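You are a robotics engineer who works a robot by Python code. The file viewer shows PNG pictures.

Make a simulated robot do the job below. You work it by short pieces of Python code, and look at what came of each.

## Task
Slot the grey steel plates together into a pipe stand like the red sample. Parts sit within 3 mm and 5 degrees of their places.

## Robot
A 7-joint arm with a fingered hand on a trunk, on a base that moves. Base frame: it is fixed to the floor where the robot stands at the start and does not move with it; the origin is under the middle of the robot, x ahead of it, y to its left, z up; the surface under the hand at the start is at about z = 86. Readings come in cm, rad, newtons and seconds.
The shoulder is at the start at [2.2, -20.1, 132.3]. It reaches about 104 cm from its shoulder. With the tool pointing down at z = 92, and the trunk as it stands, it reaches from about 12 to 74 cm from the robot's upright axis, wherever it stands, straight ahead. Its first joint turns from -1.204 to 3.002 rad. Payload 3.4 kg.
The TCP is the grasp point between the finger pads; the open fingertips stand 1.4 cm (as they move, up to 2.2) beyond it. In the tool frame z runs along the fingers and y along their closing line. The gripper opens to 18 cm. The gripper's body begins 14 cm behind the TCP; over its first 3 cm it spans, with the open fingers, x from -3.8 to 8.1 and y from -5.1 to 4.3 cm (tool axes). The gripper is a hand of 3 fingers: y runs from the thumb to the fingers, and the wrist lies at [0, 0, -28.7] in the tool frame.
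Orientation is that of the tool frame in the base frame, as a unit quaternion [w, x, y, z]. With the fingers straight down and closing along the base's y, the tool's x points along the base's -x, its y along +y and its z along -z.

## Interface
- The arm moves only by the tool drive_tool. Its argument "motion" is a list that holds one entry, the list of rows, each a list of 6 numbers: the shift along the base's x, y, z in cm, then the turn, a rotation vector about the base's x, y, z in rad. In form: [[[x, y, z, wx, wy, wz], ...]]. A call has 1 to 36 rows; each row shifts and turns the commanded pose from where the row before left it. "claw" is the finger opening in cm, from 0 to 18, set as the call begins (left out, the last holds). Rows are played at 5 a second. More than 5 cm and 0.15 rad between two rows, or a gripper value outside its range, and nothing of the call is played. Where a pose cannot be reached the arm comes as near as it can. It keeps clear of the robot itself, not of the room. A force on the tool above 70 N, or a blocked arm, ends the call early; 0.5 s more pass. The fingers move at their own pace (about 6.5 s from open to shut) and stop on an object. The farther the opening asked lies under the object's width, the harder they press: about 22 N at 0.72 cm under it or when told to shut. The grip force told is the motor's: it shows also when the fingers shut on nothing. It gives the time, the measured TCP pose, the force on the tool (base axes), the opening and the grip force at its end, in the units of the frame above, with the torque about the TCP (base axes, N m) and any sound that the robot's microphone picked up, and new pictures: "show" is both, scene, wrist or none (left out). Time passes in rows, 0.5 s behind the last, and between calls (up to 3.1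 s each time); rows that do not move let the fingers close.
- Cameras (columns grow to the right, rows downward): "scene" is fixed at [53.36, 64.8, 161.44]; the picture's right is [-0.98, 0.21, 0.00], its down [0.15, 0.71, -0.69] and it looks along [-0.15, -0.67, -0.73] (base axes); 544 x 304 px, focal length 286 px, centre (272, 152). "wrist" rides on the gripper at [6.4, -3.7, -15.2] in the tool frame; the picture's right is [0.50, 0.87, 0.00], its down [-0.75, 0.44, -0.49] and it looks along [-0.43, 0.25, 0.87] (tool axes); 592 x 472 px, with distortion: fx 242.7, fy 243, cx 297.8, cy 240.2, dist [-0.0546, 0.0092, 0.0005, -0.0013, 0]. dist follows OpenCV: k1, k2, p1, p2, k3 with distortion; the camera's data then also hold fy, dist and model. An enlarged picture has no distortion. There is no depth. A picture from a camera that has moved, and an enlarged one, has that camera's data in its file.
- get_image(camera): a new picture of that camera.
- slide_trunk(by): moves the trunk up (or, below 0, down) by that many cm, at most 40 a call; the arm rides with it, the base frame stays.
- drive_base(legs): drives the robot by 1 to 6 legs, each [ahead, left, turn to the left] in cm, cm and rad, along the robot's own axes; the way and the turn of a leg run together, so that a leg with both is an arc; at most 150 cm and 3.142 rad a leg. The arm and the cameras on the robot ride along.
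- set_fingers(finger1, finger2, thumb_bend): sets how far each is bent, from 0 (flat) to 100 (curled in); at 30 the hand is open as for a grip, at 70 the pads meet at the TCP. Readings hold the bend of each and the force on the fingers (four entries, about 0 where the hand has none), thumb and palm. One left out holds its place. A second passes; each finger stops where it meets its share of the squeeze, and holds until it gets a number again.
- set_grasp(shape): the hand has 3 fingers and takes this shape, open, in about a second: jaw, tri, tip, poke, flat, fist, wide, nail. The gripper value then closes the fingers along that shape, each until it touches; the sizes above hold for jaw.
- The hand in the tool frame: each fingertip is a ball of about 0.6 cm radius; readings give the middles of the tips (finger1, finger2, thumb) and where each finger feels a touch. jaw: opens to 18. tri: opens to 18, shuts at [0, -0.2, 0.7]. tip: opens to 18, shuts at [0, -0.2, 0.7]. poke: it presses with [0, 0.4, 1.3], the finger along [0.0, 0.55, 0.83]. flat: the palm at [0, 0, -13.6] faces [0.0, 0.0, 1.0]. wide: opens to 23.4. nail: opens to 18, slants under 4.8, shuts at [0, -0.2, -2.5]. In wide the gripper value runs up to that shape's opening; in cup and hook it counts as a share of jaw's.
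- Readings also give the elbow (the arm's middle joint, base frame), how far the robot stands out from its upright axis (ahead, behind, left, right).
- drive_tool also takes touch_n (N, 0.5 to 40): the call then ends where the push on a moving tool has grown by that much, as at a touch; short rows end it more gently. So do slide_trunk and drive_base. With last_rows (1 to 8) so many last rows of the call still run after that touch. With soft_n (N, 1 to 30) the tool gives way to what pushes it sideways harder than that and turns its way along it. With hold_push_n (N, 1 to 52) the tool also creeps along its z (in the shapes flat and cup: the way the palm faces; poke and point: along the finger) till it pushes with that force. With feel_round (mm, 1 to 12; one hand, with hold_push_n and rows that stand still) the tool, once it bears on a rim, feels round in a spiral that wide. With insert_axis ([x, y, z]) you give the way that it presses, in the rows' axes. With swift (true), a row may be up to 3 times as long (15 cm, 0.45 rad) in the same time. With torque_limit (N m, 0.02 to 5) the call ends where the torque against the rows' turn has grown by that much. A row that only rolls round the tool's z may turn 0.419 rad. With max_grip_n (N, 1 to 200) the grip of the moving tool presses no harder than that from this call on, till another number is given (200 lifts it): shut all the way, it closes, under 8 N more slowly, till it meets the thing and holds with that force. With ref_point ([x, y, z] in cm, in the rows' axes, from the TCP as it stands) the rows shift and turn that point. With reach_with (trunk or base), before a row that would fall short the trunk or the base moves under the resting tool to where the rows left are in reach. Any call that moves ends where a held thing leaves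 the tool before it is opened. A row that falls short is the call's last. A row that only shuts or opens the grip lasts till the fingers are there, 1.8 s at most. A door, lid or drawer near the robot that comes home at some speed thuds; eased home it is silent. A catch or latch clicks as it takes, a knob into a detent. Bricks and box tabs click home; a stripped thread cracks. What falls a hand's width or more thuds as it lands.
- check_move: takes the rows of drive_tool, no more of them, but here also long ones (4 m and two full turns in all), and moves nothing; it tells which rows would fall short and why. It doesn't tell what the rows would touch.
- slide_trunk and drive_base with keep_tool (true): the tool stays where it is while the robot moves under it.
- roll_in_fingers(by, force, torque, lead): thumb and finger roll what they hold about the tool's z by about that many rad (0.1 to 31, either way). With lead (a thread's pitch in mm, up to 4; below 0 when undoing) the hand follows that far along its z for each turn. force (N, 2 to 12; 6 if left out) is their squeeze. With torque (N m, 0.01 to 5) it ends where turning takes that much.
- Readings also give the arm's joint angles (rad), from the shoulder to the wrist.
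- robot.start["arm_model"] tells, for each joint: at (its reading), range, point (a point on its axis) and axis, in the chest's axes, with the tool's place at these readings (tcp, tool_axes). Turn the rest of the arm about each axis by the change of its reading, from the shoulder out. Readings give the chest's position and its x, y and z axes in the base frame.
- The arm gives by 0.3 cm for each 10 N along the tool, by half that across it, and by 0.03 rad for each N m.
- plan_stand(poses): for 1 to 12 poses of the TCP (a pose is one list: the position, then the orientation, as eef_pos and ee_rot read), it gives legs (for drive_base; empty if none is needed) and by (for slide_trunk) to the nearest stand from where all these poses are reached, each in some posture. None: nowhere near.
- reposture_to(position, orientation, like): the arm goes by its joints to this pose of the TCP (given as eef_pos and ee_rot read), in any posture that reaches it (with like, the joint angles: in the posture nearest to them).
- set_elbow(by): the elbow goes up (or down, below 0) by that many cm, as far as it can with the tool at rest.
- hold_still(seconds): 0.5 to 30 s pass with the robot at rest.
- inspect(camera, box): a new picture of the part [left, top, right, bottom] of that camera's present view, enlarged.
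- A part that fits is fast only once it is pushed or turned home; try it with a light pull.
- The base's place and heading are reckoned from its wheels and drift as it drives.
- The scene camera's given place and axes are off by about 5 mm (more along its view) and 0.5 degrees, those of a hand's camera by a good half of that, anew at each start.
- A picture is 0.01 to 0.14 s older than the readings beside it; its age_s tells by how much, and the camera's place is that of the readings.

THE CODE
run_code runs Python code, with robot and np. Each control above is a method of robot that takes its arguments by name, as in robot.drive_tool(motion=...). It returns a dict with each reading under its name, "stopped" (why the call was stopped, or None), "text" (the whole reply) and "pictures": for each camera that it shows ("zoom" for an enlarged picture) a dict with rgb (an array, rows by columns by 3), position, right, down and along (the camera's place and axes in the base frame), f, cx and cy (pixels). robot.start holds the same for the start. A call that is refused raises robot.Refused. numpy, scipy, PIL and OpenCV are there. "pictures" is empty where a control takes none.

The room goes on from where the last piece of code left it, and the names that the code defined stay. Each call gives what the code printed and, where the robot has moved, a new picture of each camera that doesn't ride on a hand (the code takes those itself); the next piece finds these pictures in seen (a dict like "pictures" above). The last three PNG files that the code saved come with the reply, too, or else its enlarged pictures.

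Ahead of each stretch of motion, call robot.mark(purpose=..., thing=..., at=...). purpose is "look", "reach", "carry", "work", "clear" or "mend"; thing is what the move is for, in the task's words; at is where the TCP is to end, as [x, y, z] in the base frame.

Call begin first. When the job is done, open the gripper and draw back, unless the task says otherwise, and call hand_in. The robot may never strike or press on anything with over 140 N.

Request:
begin()

```text
The code runs in /workdir/runs/start0.
clock: 0.0
eef_pos: [43.47, -44.47, 111.46]
ee_rot: [-0.001, 0.0, 1.0, 0.0]
contact_force: [-0.1, -0.1, 0.6]
torque: [-0.01, 0.01, 0.02]
gripper_width: 17.97
finger_force: 0.0
shape: jaw
bend: [30.0, 30.0, 30.0]
finger forces: [0.1, 0.0, 0.0, 0.0, 0.0, 0.1]
fingertips: [[8.28, 4.76, 0.8], [-8.35, 4.85, 0.69], [0.03, -9.56, 0.67]]
joint angles: [1.484, 1.442, -1.23, 2.115, 1.684, -1.791, -0.888]
elbow: [9.91, -57.76, 132.47]
trunk travel left (down, up): [-42.9, 11.3]
robot x, y, heading: [0.21, -0.07, -0.004]
stands out: [52.7, 25.6, 23.8, 66.1]
chest position: [0.49, -0.61, 132.24]
chest axes: [[1.0, 0.0001, -0.0096], [0.0, 1.0, 0.0059], [0.0096, -0.0059, 0.9999]]
at 0 s; pictures: scene
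```

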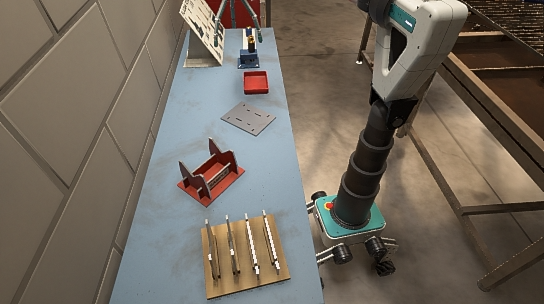

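```python
import numpy as np, cv2
from PIL import Image
print(robot.start.keys())
print(robot.start['arm_model'])
def save(p,name,s=1):
    im=Image.fromarray(np.asarray(p['rgb']).astype(np.uint8))
    if s!=1: im=im.resize((int(im.width*s),int(im.height*s)),Image.LANCZOS)
    im.save(name)
Z={}
for n,b in dict(sample=[168,128,258,213],rack=[190,203,300,303],base=[212,92,284,144]).items():
    r=robot.inspect(camera='scene',box=b)
    p=r['pictures']['zoom'];Z[n]=p
    print({k:v for k,v in p.items() if k!='rgb'},p['rgb'].shape)
    save(p,n+'.png')
```

```text
dict_keys(['stopped', 'text', 'clock', 'eef_pos', 'ee_rot', 'contact_force', 'torque', 'gripper_width', 'finger_force', 'shape', 'bend', 'finger forces', 'fingertips', 'joint angles', 'elbow', 'trunk travel left (down, up)', 'robot x, y, heading', 'stands out', 'chest position', 'chest axes', 'pictures', 'arm_model'])
{'at': [1.48301, 1.44234, -1.23011, 2.11482, 1.68459, -1.79018, -0.8889], 'range': [[-1.15192, 2.96706], [-0.40143, 2.56563], [-2.56563, 2.56563], [0.03491, 2.51327], [-2.86234, 2.86234], [-2.00713, 2.00713], [-3.00197, 3.00197]], 'point': [[1.76, -11.82, 0.13], [1.76, -19.32, 0.17], [3.24, -30.76, 0.11], [9.76, -57.09, 0.78], [20.29, -52.59, 3.67], [42.72, -42.81, 9.04], [42.77, -42.88, 3.54]], 'axis': [[-0.0001, -1.0, 0.0059], [-0.0859, -0.0059, -0.9963], [0.1276, -0.9918, -0.0052], [-0.2492, -0.0371, 0.9677], [0.7554, 0.6179, 0.2182], [0.6304, -0.7761, 0.0153], [0.0101, -0.0115, -0.9999]], 'slides': [False, False, False, False, False, False, False], 'tcp': [43.01, -43.14, -19.68], 'tool_axes': [[-0.9999, -0.0004, -0.0101], [-0.0003, 0.9999, -0.0115], [0.0101, -0.0115, -0.9999]]}
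{'position': array([ 53.36,  64.8 , 161.44]), 'right': array([-0.9774,  0.2113,  0.    ]), 'down': array([ 0.1536,  0.7105, -0.6867]), 'along': array([-0.1451, -0.6712, -0.7269]), 'f': 1021.7, 'cx': 483.0, 'cy': 85.8, 'age_s': 0.053} (304, 544, 3)
{'position': array([ 53.36,  64.8 , 161.44]), 'right': array([-0.9774,  0.2113,  0.    ]), 'down': array([ 0.1536,  0.7105, -0.6867]), 'along': array([-0.1451, -0.6712, -0.7269]), 'f': 868.5, 'cx': 354.1, 'cy': -155.0, 'age_s': 0.053} (304, 544, 3)
{'position': array([ 53.36,  64.8 , 161.44]), 'right': array([-0.9774,  0.2113,  0.    ]), 'down': array([ 0.1536,  0.7105, -0.6867]), 'along': array([-0.1451, -0.6712, -0.7269]), 'f': 1670.1, 'cx': 412.3, 'cy': 350.8, 'age_s': 0.053} (304, 544, 3)
at 0 s; pictures: sample.png, rack.png, base.png
```

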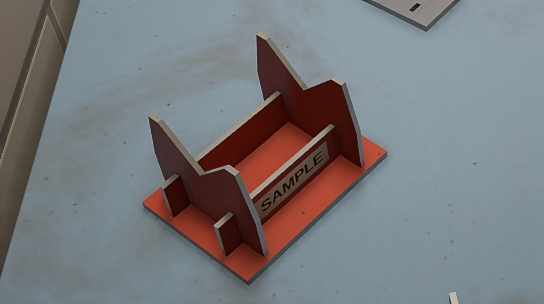

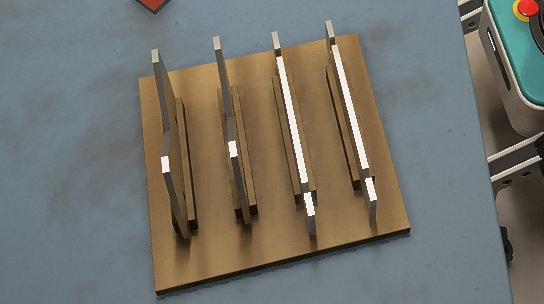

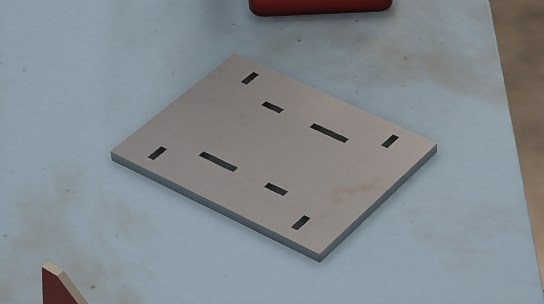

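```python
def zoom(b,cam='scene'):
    return robot.inspect(camera=cam,box=b)['pictures']['zoom']
r=robot.get_image(camera='wrist');W0=r['pictures']['wrist']
print({k:v for k,v in W0.items() if k!='rgb'})
save(W0,'w0.png',2)
save(Z['sample'],'sample.png',3)
save(Z['rack'],'rack.png',3)
```

```text
{'position': array([ 37.34, -48.25, 126.54]), 'right': array([-0.5   ,  0.866 ,  0.0012]), 'down': array([0.7551, 0.4353, 0.4903]), 'along': array([ 0.4241,  0.2461, -0.8715]), 'f': 242.7, 'cx': 297.8, 'cy': 240.2, 'fy': 243.0, 'dist': array([-0.0546,  0.0092,  0.0005, -0.0013,  0.    ]), 'model': 'radial', 'age_s': 0.043}
at 0 s; pictures: w0.png, sample.png, rack.png
```

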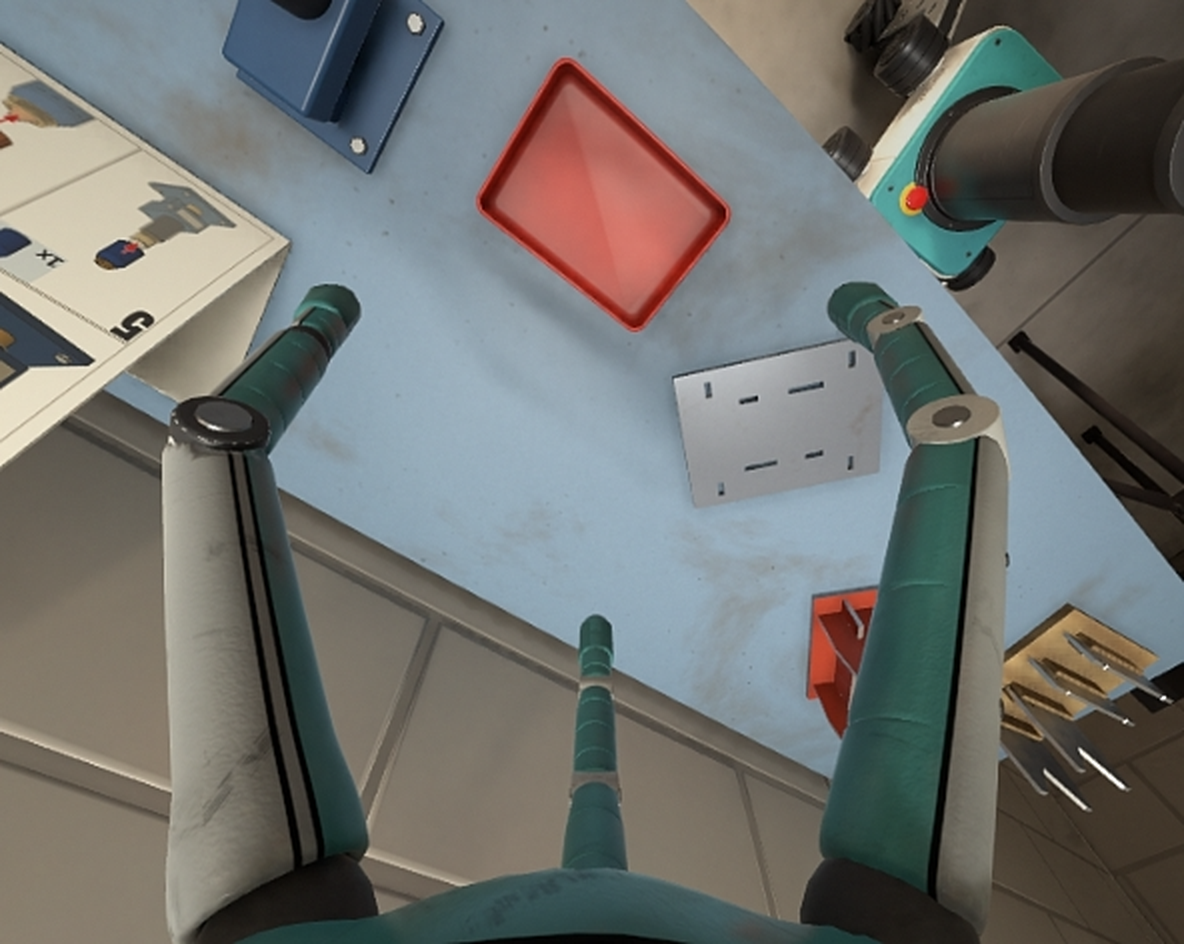

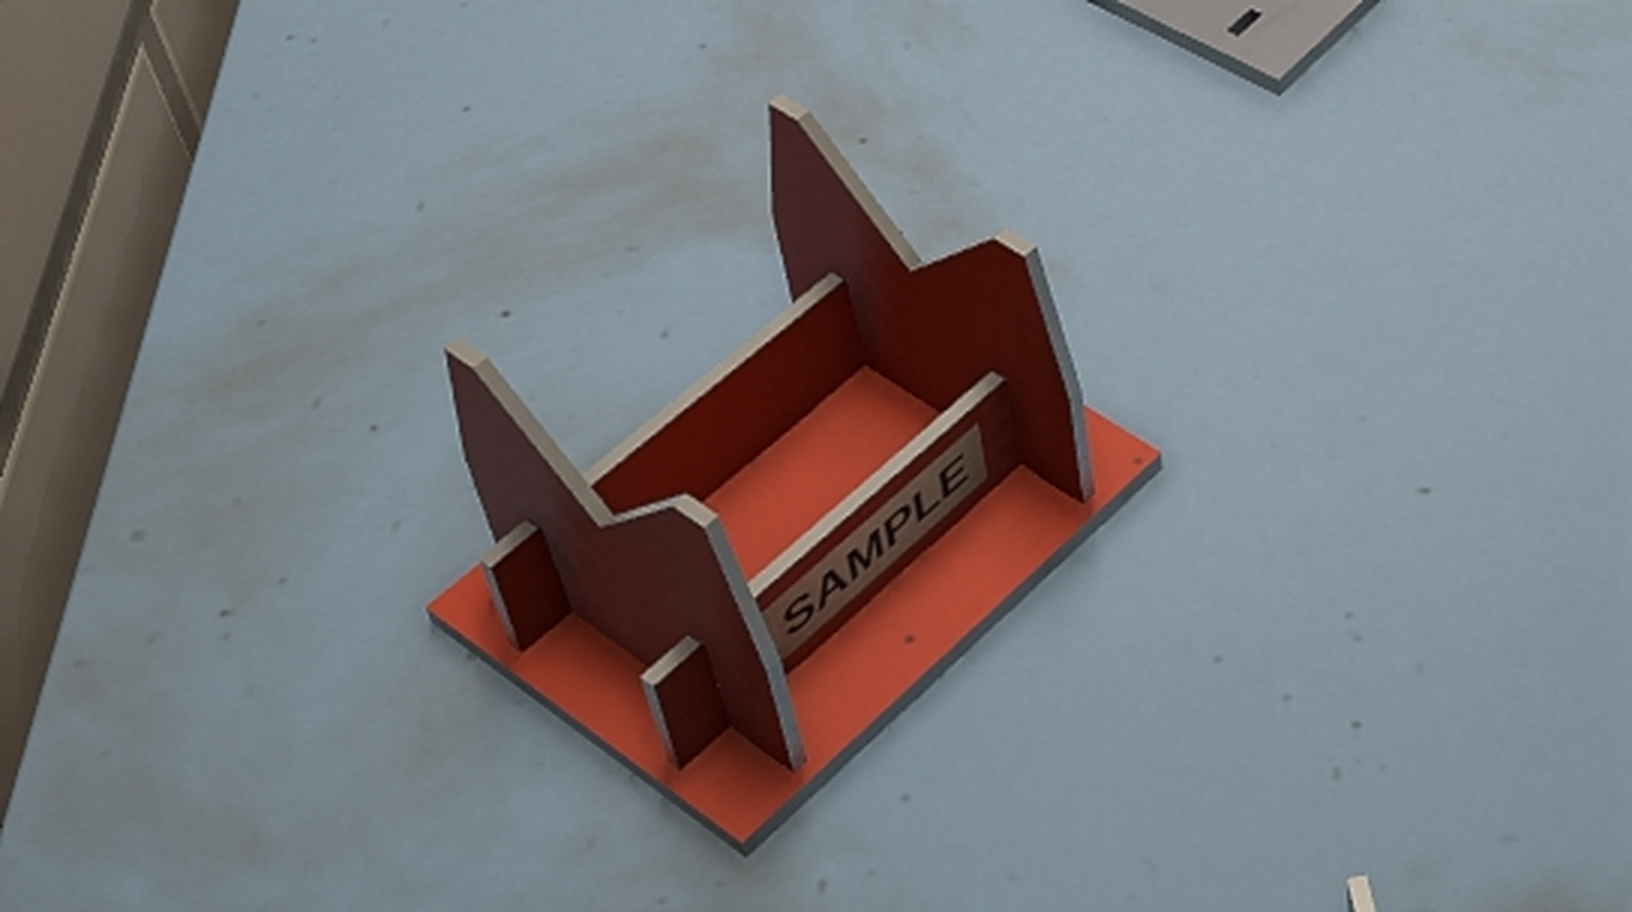

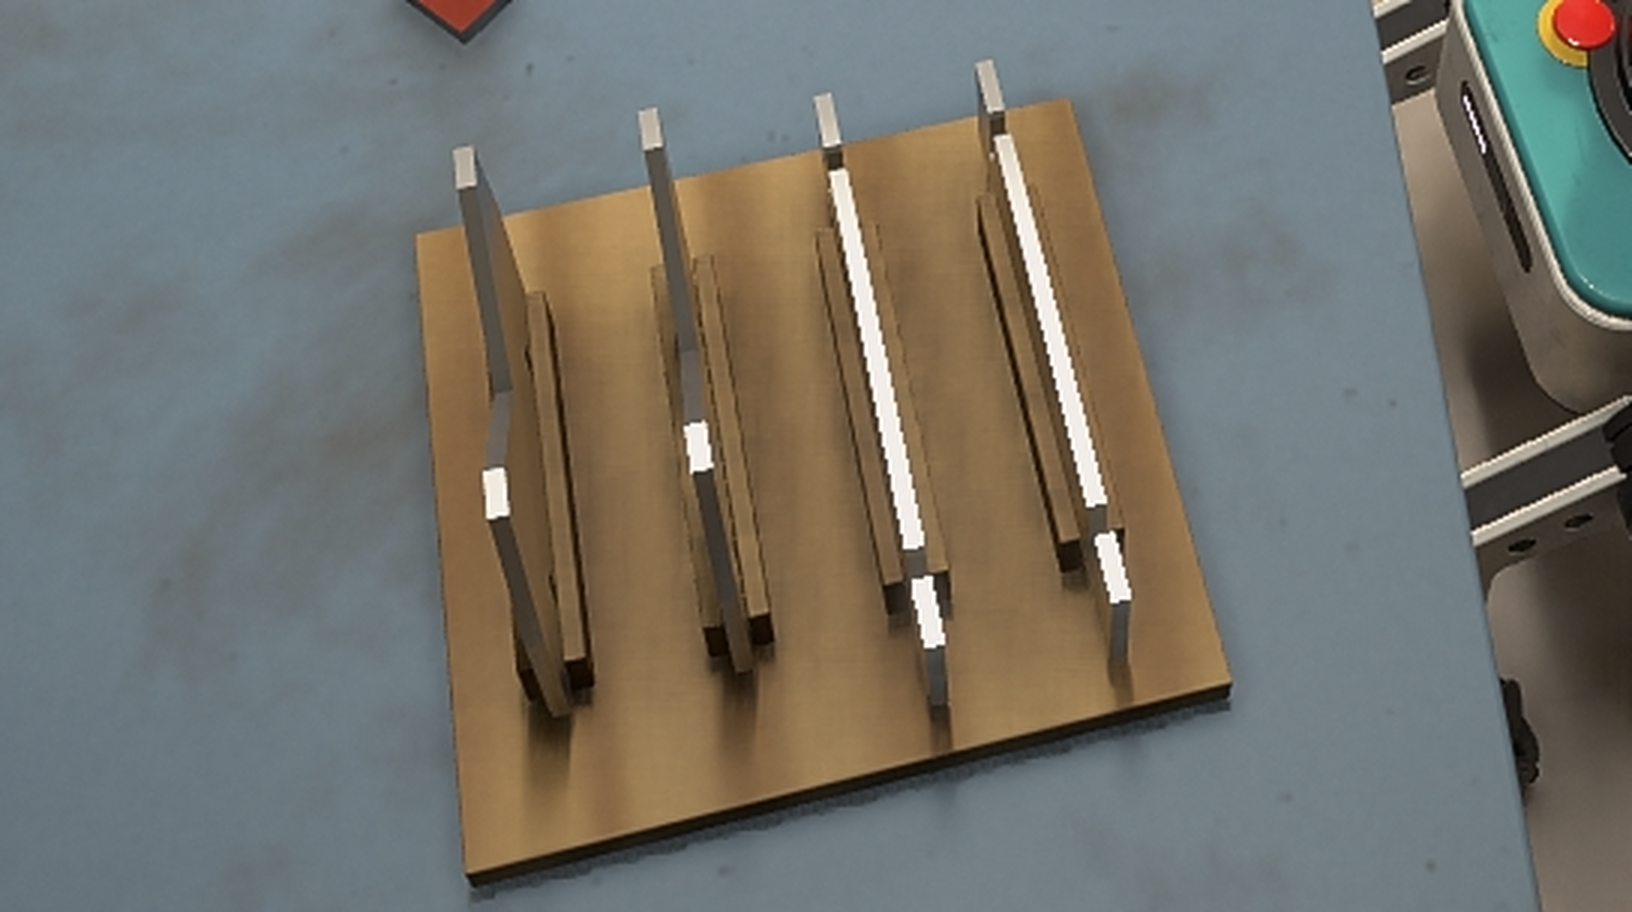

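```python
def ray(p,u,v):
    if 'dist' in p and p.get('dist') is not None and np.any(p['dist']):
        K=np.array([[p['f'],0,p['cx']],[0,p.get('fy',p['f']),p['cy']],[0,0,1]])
        x,y=cv2.undistortPoints(np.array([[[u,v]]],float),K,np.array(p['dist'],float))[0,0]
    else:
        x=(u-p['cx'])/p['f'];y=(v-p['cy'])/p.get('fy',p['f'])
    d=np.array(p['right'])*x+np.array(p['down'])*y+np.array(p['along'])
    return np.array(p['position'],float),d/np.linalg.norm(d)
def onz(p,u,v,z):
    o,d=ray(p,u,v);return o+d*(z-o[2])/d[2]
def proj(p,X):
    X=np.atleast_2d(X)-np.array(p['position'])
    R=np.array([p['right'],p['down'],p['along']])
    c=X@np.linalg.inv(R)
    x=c[:,0]/c[:,2];y=c[:,1]/c[:,2]
    if 'dist' in p and p.get('dist') is not None and np.any(p['dist']):
        k1,k2,p1,p2,k3=p['dist'];r2=x*x+y*y;s=1+k1*r2+k2*r2**2+k3*r2**3
        x,y=x*s+2*p1*x*y+p2*(r2+2*x*x),y*s+p1*(r2+2*y*y)+2*p2*x*y
    return np.c_[p['f']*x+p['cx'],p.get('fy',p['f'])*y+p['cy']]
def tri(obs):
    A=np.zeros((3,3));b=np.zeros(3);rs=[]
    for p,u,v in obs:
        o,d=ray(p,u,v);M=np.eye(3)-np.outer(d,d);A+=M;b+=M@o;rs.append((o,d))
    X=np.linalg.solve(A,b)
    return X,[float(np.linalg.norm(np.cross(X-o,d))) for o,d in rs]
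np.set_printoptions(precision=3,suppress=True)
Z['wbase']=zoom([330,160,450,260],'wrist');save(Z['wbase'],'wbase.png',2)
Z['wrack']=zoom([490,295,592,415],'wrist');save(Z['wrack'],'wrack.png',2)
for n in ['wbase','wrack']: print({k:v for k,v in Z[n].items() if k!='rgb'},Z[n]['rgb'].shape)
save(Z['base'],'base.png',3)
```

```text
{'position': array([ 37.34, -48.25, 126.54]), 'right': array([-0.5  ,  0.866,  0.001]), 'down': array([0.755, 0.435, 0.49 ]), 'along': array([ 0.424,  0.246, -0.872]), 'f': 1125.4, 'cx': -142.3, 'cy': 382.4, 'age_s': 0.043} (476, 592, 3)
{'position': array([ 37.34, -48.25, 126.54]), 'right': array([-0.5  ,  0.866,  0.001]), 'down': array([0.755, 0.435, 0.49 ]), 'along': array([ 0.424,  0.246, -0.872]), 'f': 871.0, 'cx': -583.3, 'cy': -203.8, 'age_s': 0.043} (476, 592, 3)
at 0 s; pictures: wbase.png, wrack.png, base.png
```

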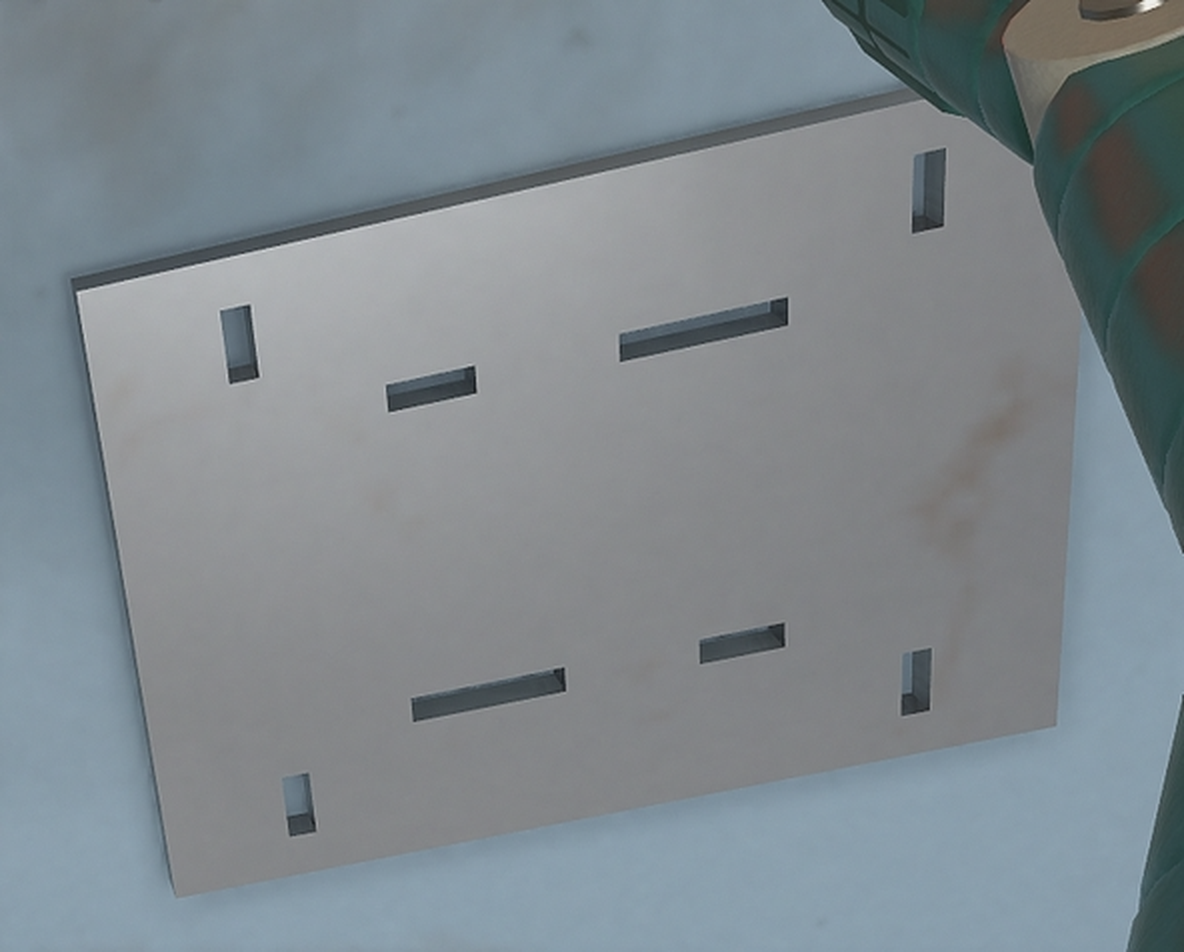

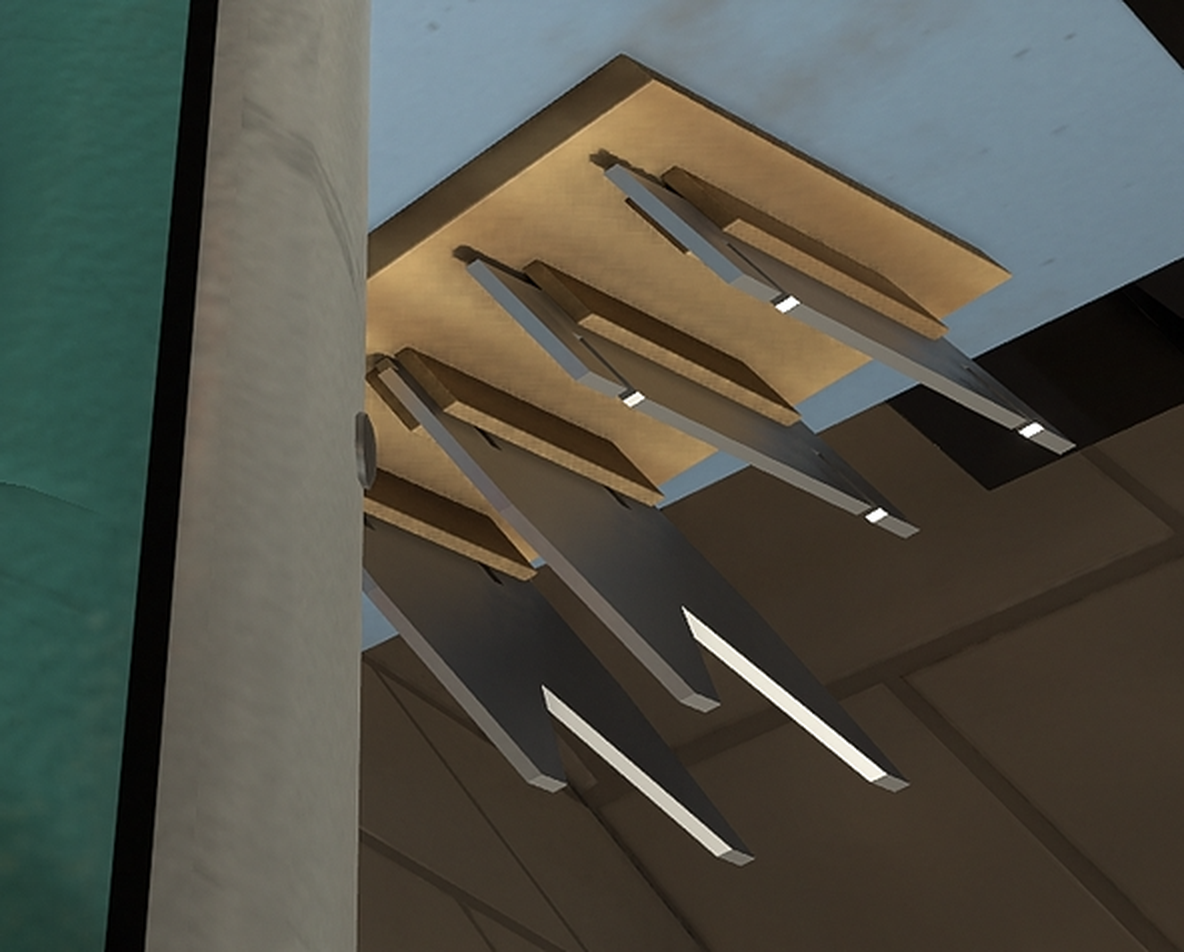

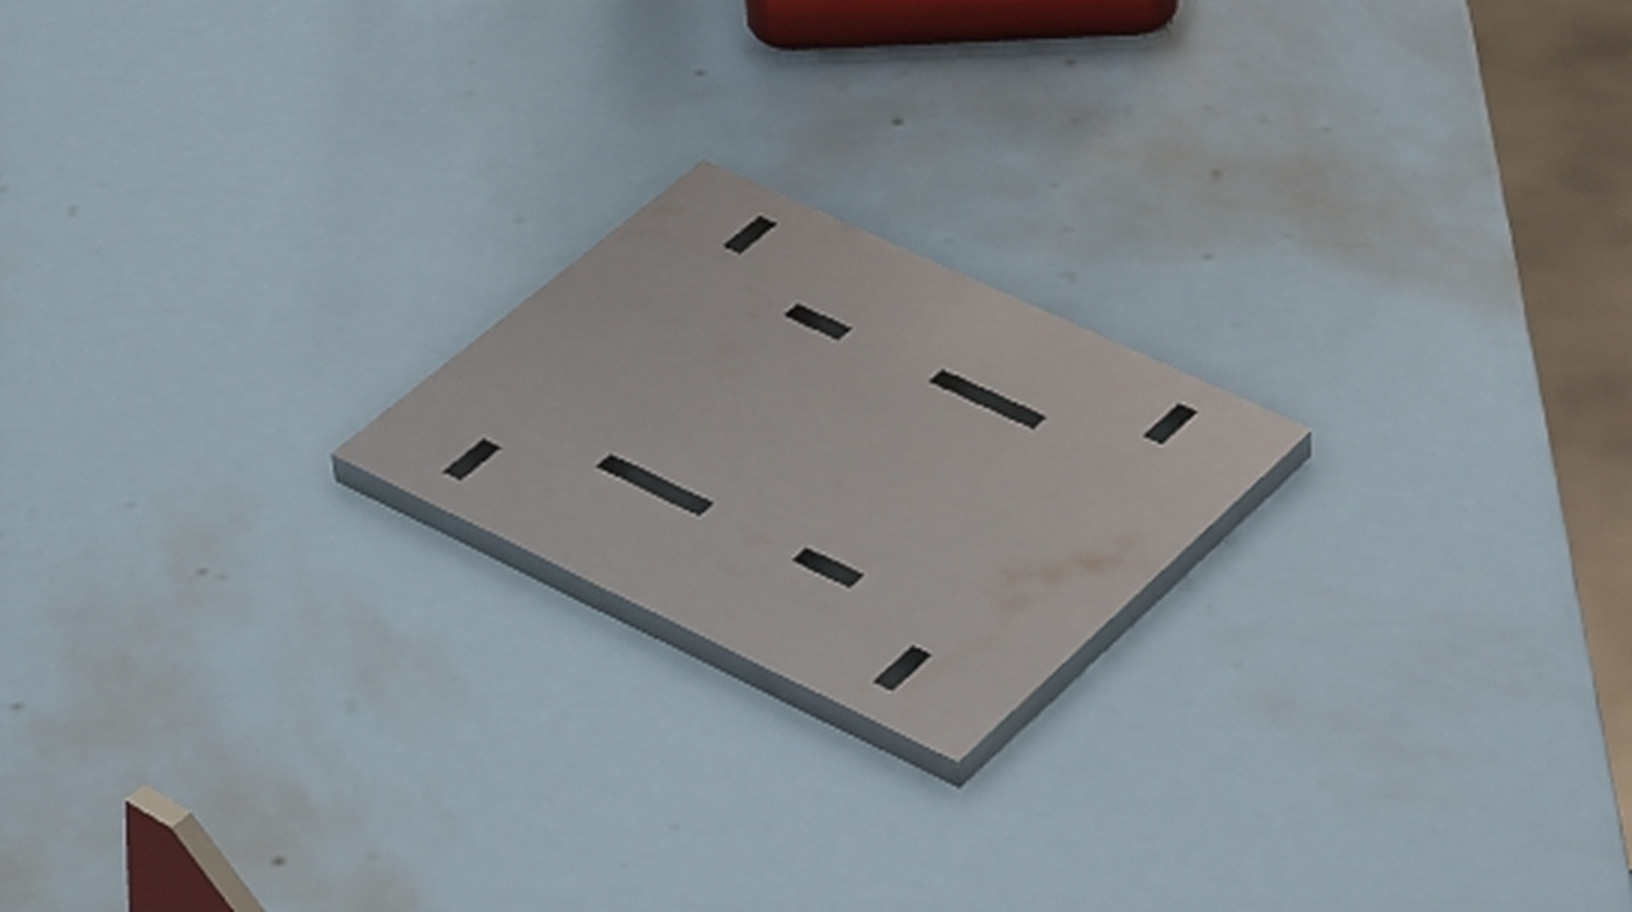

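```python
def S(n,s,u,v): return (Z[n],(u+.5)/s-.5,(v+.5)/s-.5)
pts={'A':((705,160),(77,292)),'D':((331,456),(176,897)),'C':((960,762),(1057,725)),
's1':((750,234),(239.7,344)),'s2':((818,322),(431.5,388.7)),'s3':((988,399),(703.5,329)),'s4':((1171,423.5),(929,190.5)),
's5':((472,458),(299,804.5)),'s6':((655,485),(489,694)),'s7':((828,567.5),(742,643)),'s8':((902,667.5),(916,682))}
for k,(a,b) in pts.items():
    X,e=tri([S('base',3,*a),S('wbase',2,*b)]);print(k,X,np.round(e,2))
print('rack')
pts={'corner':((1070,99),(653,80)),'corner2':((1231,684),(1012,274)),
'r1a':((984,62),(738,281)),'r1b':((1121,600),(1068,449)),'r2a':((823,95),(584,377)),'r2b':((934,645),(912,534)),
'c1a':((648,110),(689,699)),'c1b':((702,469),(901,788)),'c2a':((463,148),(535,779)),'c2b':((498,516),(745,861))}
for k,(a,b) in pts.items():
    X,e=tri([S('rack',3,*a),S('wrack',2,*b)]);print(k,X,np.round(e,2))
```

```text
A [ 44.889 -36.321  86.927] [0.02 0.02]
D [ 54.784 -27.075  86.75 ] [0.15 0.15]
C [ 42.471 -14.045  86.651] [0.02 0.02]
s1 [ 44.225 -33.183  86.9  ] [0.04 0.04]
s2 [ 43.145 -29.564  86.831] [0.02 0.02]
s3 [ 39.731 -25.952  86.779] [0.01 0.01]
s4 [ 35.763 -24.206  86.75 ] [0.05 0.05]
s5 [ 51.633 -26.251  86.824] [0.12 0.12]
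s6 [ 47.667 -24.496  86.772] [0.08 0.08]
s7 [ 44.263 -20.881  86.733] [0.04 0.04]
s8 [ 43.185 -17.258  86.702] [0.04 0.04]
rack
corner [43.536 20.703 86.793] [0.07 0.07]
corner2 [43.019 39.79  86.682] [0.15 0.15]
r1a [46.472 21.827 91.791] [0.1 0.1]
r1b [46.012 38.751 91.684] [0.14 0.14]
r2a [51.475 21.943 91.787] [0.13 0.13]
r2b [51.061 38.878 91.715] [0.17 0.17]
c1a [56.405 25.3   98.103] [0.17 0.17]
c1b [56.153 35.765 98.034] [0.17 0.17]
c2a [61.439 25.439 98.097] [0.21 0.21]
c2b [61.193 35.904 98.022] [0.2 0.2]
at 0 s; pictures: none, as the robot has not moved
```

```python
zb=86.8
A=onz(*S('wbase',2,77,292),zb);D=onz(*S('wbase',2,176,897),zb);C=onz(*S('wbase',2,1057,725),zb)
print(A,D,C,np.linalg.norm(D-A),np.linalg.norm(C-D))
cen=(A+C)/2;u=(C-D)/np.linalg.norm(C-D);v=np.cross([0,0,1],u);print(cen,np.degrees(np.arctan2(u[1],u[0])))
sl={'s1':[(220,311),(250,305),(259,377),(230,383)],'s2':[(386,385),(475,366),(477,393),(388,412)],'s3':[(620,334),(788,297),(788,324),(620,361)],'s4':[(914,155),(946,148),(943,226),(912,233)],
's5':[(282,778),(309,773),(316,831),(289,836)],'s6':[(411,699),(565,667),(566,690),(413,722)],'s7':[(700,640),(785,623),(785,646),(700,664)],'s8':[(903,654),(932,648),(930,710),(901,716)]}
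for k,c in sl.items():
    P=np.array([onz(*S('wbase',2,*q),zb) for q in c])-cen
    print(k,np.round(P@u,2),np.round(P@v,2))
# sample
sp=lambda a,b,z:onz(*S('sample',3,a,b),z)
c1=sp(427,607,86.7);c2=sp(745,842,86.7);c3=sp(1161,453,86.7)
print(c1,c2,c3,np.linalg.norm(c2-c1),np.linalg.norm(c3-c2))
sc=(c1+c3)/2;su=(c3-c2)/np.linalg.norm(c3-c2);sv=np.cross([0,0,1],su)
def onplane(p,a,b,P0,n):
    o,d=ray(p,a,b);return o+d*((P0-o)@n)/(d@n)
loc=lambda X:np.array([(X-sc)@su,(X-sc)@sv,X[2]-sc[2]])
for q in [(793,770),(803,761),(680,768),(727,732),(521,651),(572,612),(1084,502),(1022,465),(866,366)]: print(q,loc(sp(*q,86.7)))
P0=sp(793,770,86.7)
for q in [(772,676),(706,529),(673,506),(609,526),(470,369),(445,350),(464,455),(700,643),(535,527)]: print('cr',q,loc(onplane(*S('sample',3,*q),P0,su)))
P0=sp(680,768,86.7)
for q in [(653,686),(700,643),(1004,379)]: print('rail',q,loc(onplane(*S('sample',3,*q),P0,sv)))
p=zoom([195,0,285,60]);save(p,'hand.png',2)
```

```text
[ 44.889 -36.28   86.8  ] [ 54.606 -27.092  86.8  ] [ 42.43 -14.17  86.8 ] 13.373201567385086 17.754700873384696
[ 43.66  -25.225  86.8  ] 133.29670325251308
s1 [-6.41 -5.87 -5.86 -6.4 ] [5.74 5.72 4.31 4.32]
s2 [-3.59 -1.97 -1.97 -3.6 ] [3.62 3.61 3.07 3.08]
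s3 [0.66 3.65 3.65 0.64] [3.62 3.62 3.1  3.09]
s4 [5.82 6.36 6.35 5.82] [5.75 5.74 4.32 4.32]
s5 [-6.39 -5.84 -5.84 -6.4 ] [-4.32 -4.33 -5.74 -5.74]
s6 [-3.69 -0.66 -0.67 -3.69] [-3.1  -3.08 -3.61 -3.64]
s7 [1.95 3.58 3.58 1.94] [-3.09 -3.1  -3.61 -3.63]
s8 [5.84 6.4  6.4  5.84] [-4.33 -4.33 -5.75 -5.75]
[71.797  3.437 86.7  ] [62.855 13.862 86.7  ] [49.17   2.135 86.7  ] 13.734486704792676 18.021787896049933
(793, 770) [-6.461 -6.198  0.   ]
(803, 761) [-6.066 -6.205  0.   ]
(680, 768) [-8.393 -3.539  0.   ]
(727, 732) [-6.694 -3.705  0.   ]
(521, 651) [-8.39   3.339  0.   ]
(572, 612) [-6.486  3.226  0.   ]
(1084, 502) [ 6.059 -6.256  0.   ]
(1022, 465) [ 5.992 -3.698  0.   ]
(866, 366) [5.999 3.167 0.   ]
cr (772, 676) [-6.461 -6.438  4.838]
cr (706, 529) [-6.461 -5.232 10.478]
cr (673, 506) [-6.461 -3.967 10.5  ]
cr (609, 526) [-6.461 -0.41   6.925]
cr (470, 369) [-6.461  4.265 10.391]
cr (445, 350) [-6.461  5.284 10.496]
cr (464, 455) [-6.461  6.387  5.094]
cr (700, 643) [-6.461 -3.286  3.775]
cr (535, 527) [-6.461  3.716  3.728]
rail (653, 686) [-8.409 -3.539  4.079]
rail (700, 643) [-6.61  -3.539  4.146]
rail (1004, 379) [ 5.958 -3.539  4.042]
at 0 s; pictures: hand.png
```

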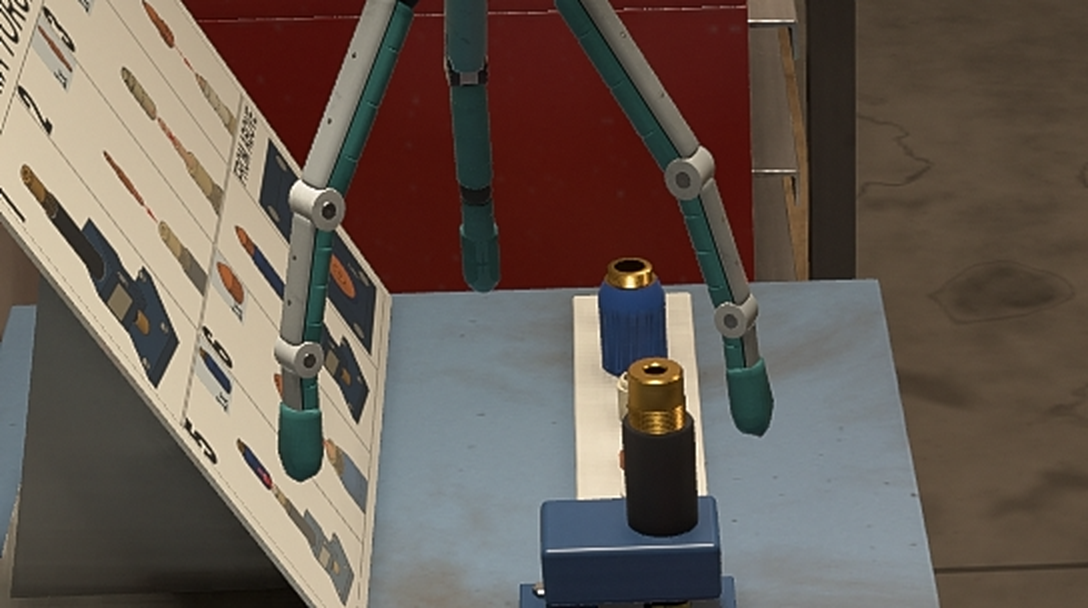

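```python
from scipy.spatial.transform import Rotation as Rot
R0=np.diag([-1.,1,-1])
def Rz(d): return Rot.from_euler('z',d,degrees=True).as_matrix()
def q_of(R): x=Rot.from_matrix(R).as_quat();return [x[3],x[0],x[1],x[2]]
def R_of(q): return Rot.from_quat([q[1],q[2],q[3],q[0]]).as_matrix()
def pose(p,yaw): return [float(x) for x in list(p)+q_of(Rz(yaw)@R0)]
for g,a,b in [(91.5,133.3,43.3),(91.5,-46.7,43.3),(-88.5,-46.7,-136.7)]:
    ps=[pose((46.2,30.3,91),g),pose((61.3,30.6,93.5),g),pose((61.3,30.6,105),g),pose((41.2,-27.5,90.5),a),pose((46.1,-22.9,90.5),a),pose((47.9,-29.7,93),b),pose((39.5,-20.8,93),b)]
    r=robot.plan_stand(poses=ps);print(g,a,b,r['text'])
for g in [91.5,-88.5]:
    r=robot.check_move(motion=[[[2.7,74.8,-10,0,0,np.radians(g)],[0,0,-10,0,0,0],[5,0,0,0,0,0],[5,0,2,0,0,0],[5,0,0,0,0,0]]]);print(r['text'])
```

```text
91.5 133.3 43.3 legs: [[7.5, 22.5, 0.0]]
by: 0.0
91.5 -46.7 43.3 legs: [[7.5, 22.5, 0.0]]
by: 0.0
-88.5 -46.7 -136.7 legs: [[7.5, 22.5, 0.0]]
by: 0.0
would fall short: row 4, 5 (row 4: joint 2 at its end (1 is at the shoulder); short by 3.4 cm and 0.0 rad; no clear posture reaches the last pose from here; it does with the base 7.1 cm ahead and 7.1 to the left; it does with the tool turned by [0.017, -0.524, 0.0] rad about the base axes; with reach_with the robot looks for a place from which the rows are in reach)
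fingertips at the last pose, as now bent (base frame): [[56.5, 22.0, 93.0], [56.0, 38.6, 93.0], [70.7, 30.7, 93.0]]
would fall short: row 4, 5 (row 4: joint 2 at its end (1 is at the shoulder); short by 3.3 cm and 0.0 rad; no clear posture reaches the last pose from here; it does with the base 7.1 cm ahead and 7.1 to the left; it does with the tool turned by [0.384, -0.367, 0.0] rad about the base axes; with reach_with the robot looks for a place from which the rows are in reach)
fingertips at the last pose, as now bent (base frame): [[65.6, 38.9, 93.0], [66.1, 22.3, 93.0], [51.5, 30.2, 93.0]]
at 0 s; pictures: scene
```

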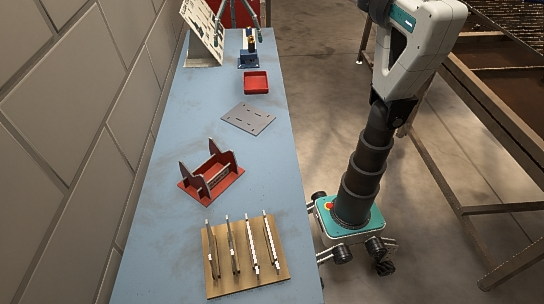

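```python
sc0=robot.start['pictures']['scene']
print(onz(sc0,323,300,86.2),onz(sc0,273,28,86.2),onz(sc0,112,300,86.2))
AM=robot.start['arm_model']
def fk(q):
    R=np.eye(3);t=np.zeros(3);el=None
    for i in range(7):
        a=np.array(AM['axis'][i]);a=a/np.linalg.norm(a);p=np.array(AM['point'][i])
        if i==3: el=R@p+t
        Ri=Rot.from_rotvec(a*(q[i]-AM['at'][i])).as_matrix()
        t=t+R@(p-Ri@p);R=R@Ri
    return R@np.array(AM['tcp'])+t,R@np.array(AM['tool_axes']).T,el
from scipy.optimize import least_squares
rng=np.array(AM['range'])
def ik(p,R,chest,q0,w=0.3):
    def f(q):
        a,b,e=fk(q)
        return np.r_[a+chest-p,30*Rot.from_matrix(b@R.T).as_rotvec(),w*(q-q0)[:6]]
    lo=rng[:,0].copy();hi=rng[:,1].copy();lo[6]=-9;hi[6]=9
    s=least_squares(f,np.clip(q0,lo+1e-3,hi-1e-3),bounds=(lo,hi));return s.x,np.linalg.norm(s.fun[:6]),fk(s.x)[2]+chest
q0=np.array(AM['at'])
for dx,dy in [(0,25),(0,32),(0,38),(4,30)]:
    ch=np.array([0.49+dx,-0.61+dy,132.24-1]);print('stand',dx,dy)
    for p,y in [((46.2,30.3,91),-88.5),((61.3,30.6,93.5),-88.5),((61.3,30.6,108),-88.5),((41.2,-27.5,90.5),-46.7),((47.9,-29.7,93),-136.7),((39.5,-20.8,93),-136.7)]:
        q,e,el=ik(np.array(p),Rz(y)@R0,ch,q0);print(p,y,q,round(e,2),el)
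```

```text
[36.68  46.354 86.2  ] [  15.607 -106.929   86.2  ] [86.847 35.508 86.2  ]
stand 0 25
(46.2, 30.3, 91) -88.5 [ 1.259  0.359 -1.561  1.967  1.265 -1.585  1.577] 0.0 [ 37.645  -5.518 120.185]
(61.3, 30.6, 93.5) -88.5 [ 1.359  0.196 -1.512  1.417  1.366 -1.55   1.191] 0.01 [ 39.811   0.693 123.606]
(61.3, 30.6, 108) -88.5 [ 1.554  0.199 -1.405  1.444  1.537 -1.724  1.215] 0.01 [ 40.6     0.567 131.385]
(41.2, -27.5, 90.5) -46.7 [ 1.181  1.538 -1.511  1.966  1.434 -1.271 -0.308] 0.0 [  6.471 -33.289 130.117]
(47.9, -29.7, 93) -136.7 [ 1.216  1.392 -1.422  1.734  1.482 -1.383  1.161] 0.0 [ 11.788 -32.242 128.622]
(39.5, -20.8, 93) -136.7 [ 1.208  1.553 -1.495  2.17   1.406 -1.337  1.451] 0.0 [  5.988 -33.35  130.483]
stand 0 32
(46.2, 30.3, 91) -88.5 [ 1.238  0.534 -1.538  2.074  1.256 -1.582  1.506] 0.0 [ 35.151  -4.825 120.321]
(61.3, 30.6, 93.5) -88.5 [ 1.343  0.356 -1.493  1.537  1.362 -1.556  1.148] 0.01 [ 38.551   1.634 123.396]
(61.3, 30.6, 108) -88.5 [ 1.539  0.359 -1.389  1.563  1.543 -1.736  1.173] 0.01 [ 39.391   1.521 130.953]
(41.2, -27.5, 90.5) -46.7 [ 1.189  1.549 -1.51   1.79   1.497 -1.26  -0.505] 0.0 [  6.069 -26.338 130.319]
(47.9, -29.7, 93) -136.7 [ 1.218  1.387 -1.413  1.538  1.519 -1.38   0.966] 0.0 [ 11.972 -25.193 128.605]
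(39.5, -20.8, 93) -136.7 [ 1.224  1.599 -1.506  2.025  1.46  -1.313  1.255] 0.0 [  4.325 -26.486 131.113]
stand 0 38
(46.2, 30.3, 91) -88.5 [ 1.219  0.683 -1.516  2.14   1.253 -1.57   1.423] 0.0 [ 32.261  -3.77  120.769]
(61.3, 30.6, 93.5) -88.5 [ 1.331  0.482 -1.475  1.607  1.362 -1.556  1.089] 0.01 [ 36.892   3.018 123.395]
(61.3, 30.6, 108) -88.5 [ 1.528  0.486 -1.375  1.632  1.547 -1.744  1.115] 0.01 [ 37.749   2.896 130.672]
(41.2, -27.5, 90.5) -46.7 [ 1.187  1.531 -1.498  1.606  1.55  -1.262 -0.679] 0.0 [  6.726 -20.259 130.086]
(47.9, -29.7, 93) -136.7 [ 1.219  1.349 -1.397  1.324  1.544 -1.39   0.785] 0.0 [ 13.288 -18.791 128.192]
(39.5, -20.8, 93) -136.7 [ 1.231  1.61  -1.507  1.874  1.506 -1.305  1.087] 0.0 [  3.907 -20.507 131.272]
stand 4 30
(46.2, 30.3, 91) -88.5 [ 1.226  0.508 -1.562  2.166  1.234 -1.601  1.625] 0.0 [ 39.4    -5.888 119.692]
(61.3, 30.6, 93.5) -88.5 [ 1.33   0.371 -1.5    1.676  1.349 -1.571  1.271] 0.01 [ 42.271  -0.944 122.921]
(61.3, 30.6, 108) -88.5 [ 1.532  0.372 -1.384  1.702  1.561 -1.742  1.3  ] 0.01 [ 43.245  -0.968 130.713]
(41.2, -27.5, 90.5) -46.7 [ 1.204  1.648 -1.566  1.948  1.466 -1.226 -0.439] 0.0 [  6.485 -28.542 131.563]
(47.9, -29.7, 93) -136.7 [ 1.218  1.498 -1.455  1.726  1.515 -1.343  1.048] 0.0 [ 12.006 -28.082 129.925]
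(39.5, -20.8, 93) -136.7 [ 1.236  1.689 -1.555  2.17   1.427 -1.287  1.317] 0.0 [  5.006 -28.516 132.122]
at 0 s; pictures: none, as the robot has not moved
```

```python
robot.mark(purpose='reach',thing='first grey rail plate',at=[46.2,30.3,91.3])
r=robot.drive_base(legs=[[0,32,0]]);print(r['text']);last=r
r=robot.get_image(camera='wrist');W1=r['pictures']['wrist'];print(r.keys());print(r['text'])
save(W1,'w.png',2)
```

```text
clock: 2.4
eef_pos: [43.37, -12.9, 111.33]
ee_rot: [-0.002, 0.0, 1.0, 0.003]
contact_force: [-1.0, -0.5, 0.1]
torque: [0.05, -0.01, -0.02]
gripper_width: 17.97
finger_force: 0.1
shape: jaw
bend: [30.0, 30.0, 30.0]
finger forces: [0.0, 0.0, 0.1, 0.0, 0.0, 0.0]
fingertips: [[8.28, 4.76, 0.8], [-8.35, 4.85, 0.69], [0.03, -9.56, 0.67]]
joint angles: [1.48, 1.45, -1.232, 2.105, 1.684, -1.785, -0.904]
elbow: [9.92, -26.03, 132.59]
trunk travel left (down, up): [-42.9, 11.3]
robot x, y, heading: [0.08, 32.41, -0.001]
stands out: [52.7, 26.1, 24.6, 66.2]
chest position: [0.3, 31.42, 132.32]
chest axes: [[1.0, 0.0003, -0.0096], [-0.0003, 1.0, 0.0063], [0.0096, -0.0063, 0.9999]]
dict_keys(['stopped', 'text', 'taken', 'pictures'])
taken
at 2 s; pictures: scene, w.png
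```

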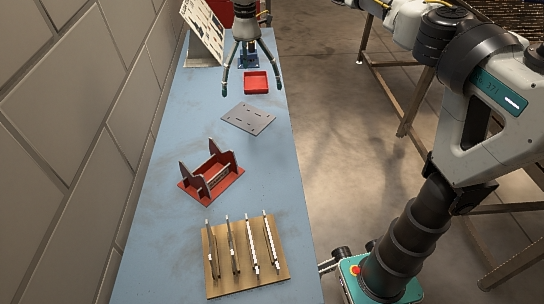

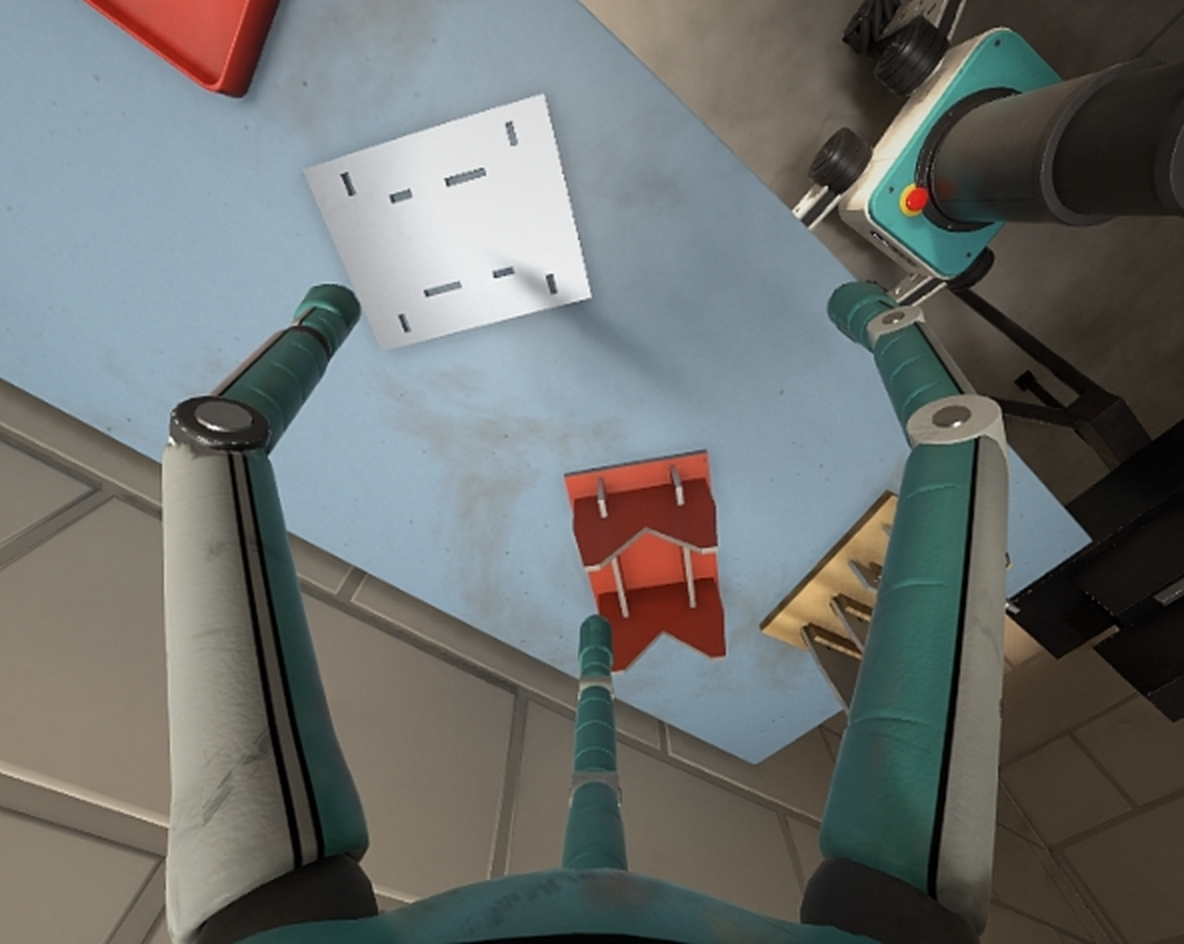

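```python
def meta(p): return {k:(np.round(v,4).tolist() if isinstance(v,np.ndarray) else v) for k,v in p.items() if k!='rgb'}
print(meta(W1))
print({k:meta(v) for k,v in robot.start['pictures'].items()})
Z['wbase1']=zoom([145,40,305,182],'wrist');save(Z['wbase1'],'a.png',2);print(meta(Z['wbase1']))
Z['wsample1']=zoom([270,218,375,342],'wrist');save(Z['wsample1'],'b.png',2)
Z['hand1']=zoom([190,0,310,105]);save(Z['hand1'],'c.png',2)
print(last['eef_pos'],last['ee_rot'])
```

```text
{'position': [37.2, -16.58, 126.46], 'right': [-0.499, 0.8666, 0.0052], 'down': [0.7562, 0.4327, 0.4908], 'along': [0.423, 0.2488, -0.8713], 'f': 242.7, 'cx': 297.8, 'cy': 240.2, 'fy': 243.0, 'dist': [-0.0546, 0.0092, 0.0005, -0.0013, 0.0], 'model': 'radial', 'age_s': 0.034}
{'scene': {'position': [53.36, 64.8, 161.44], 'right': [-0.9774, 0.2113, 0.0], 'down': [0.1536, 0.7105, -0.6867], 'along': [-0.1451, -0.6712, -0.7269], 'f': 285.7, 'cx': 272.0, 'cy': 152.0, 'age_s': 0.053}, 'wrist': {'position': [37.34, -48.25, 126.54], 'right': [-0.5, 0.866, 0.0012], 'down': [0.7551, 0.4353, 0.4903], 'along': [0.4241, 0.2461, -0.8715], 'f': 242.7, 'cx': 297.8, 'cy': 240.2, 'fy': 243.0, 'dist': [-0.0546, 0.0092, 0.0005, -0.0013, 0.0], 'model': 'radial', 'age_s': 0.043}}
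{'position': [37.2, -16.58, 126.46], 'right': [-0.499, 0.8666, 0.0052], 'down': [0.7562, 0.4327, 0.4908], 'along': [0.423, 0.2488, -0.8713], 'f': 757.7, 'cx': 534.6, 'cy': 658.3, 'age_s': 0.034}
[43.37, -12.9, 111.33] [-0.002, 0.0, 1.0, 0.003]
at 2 s; pictures: a.png, b.png, c.png
```

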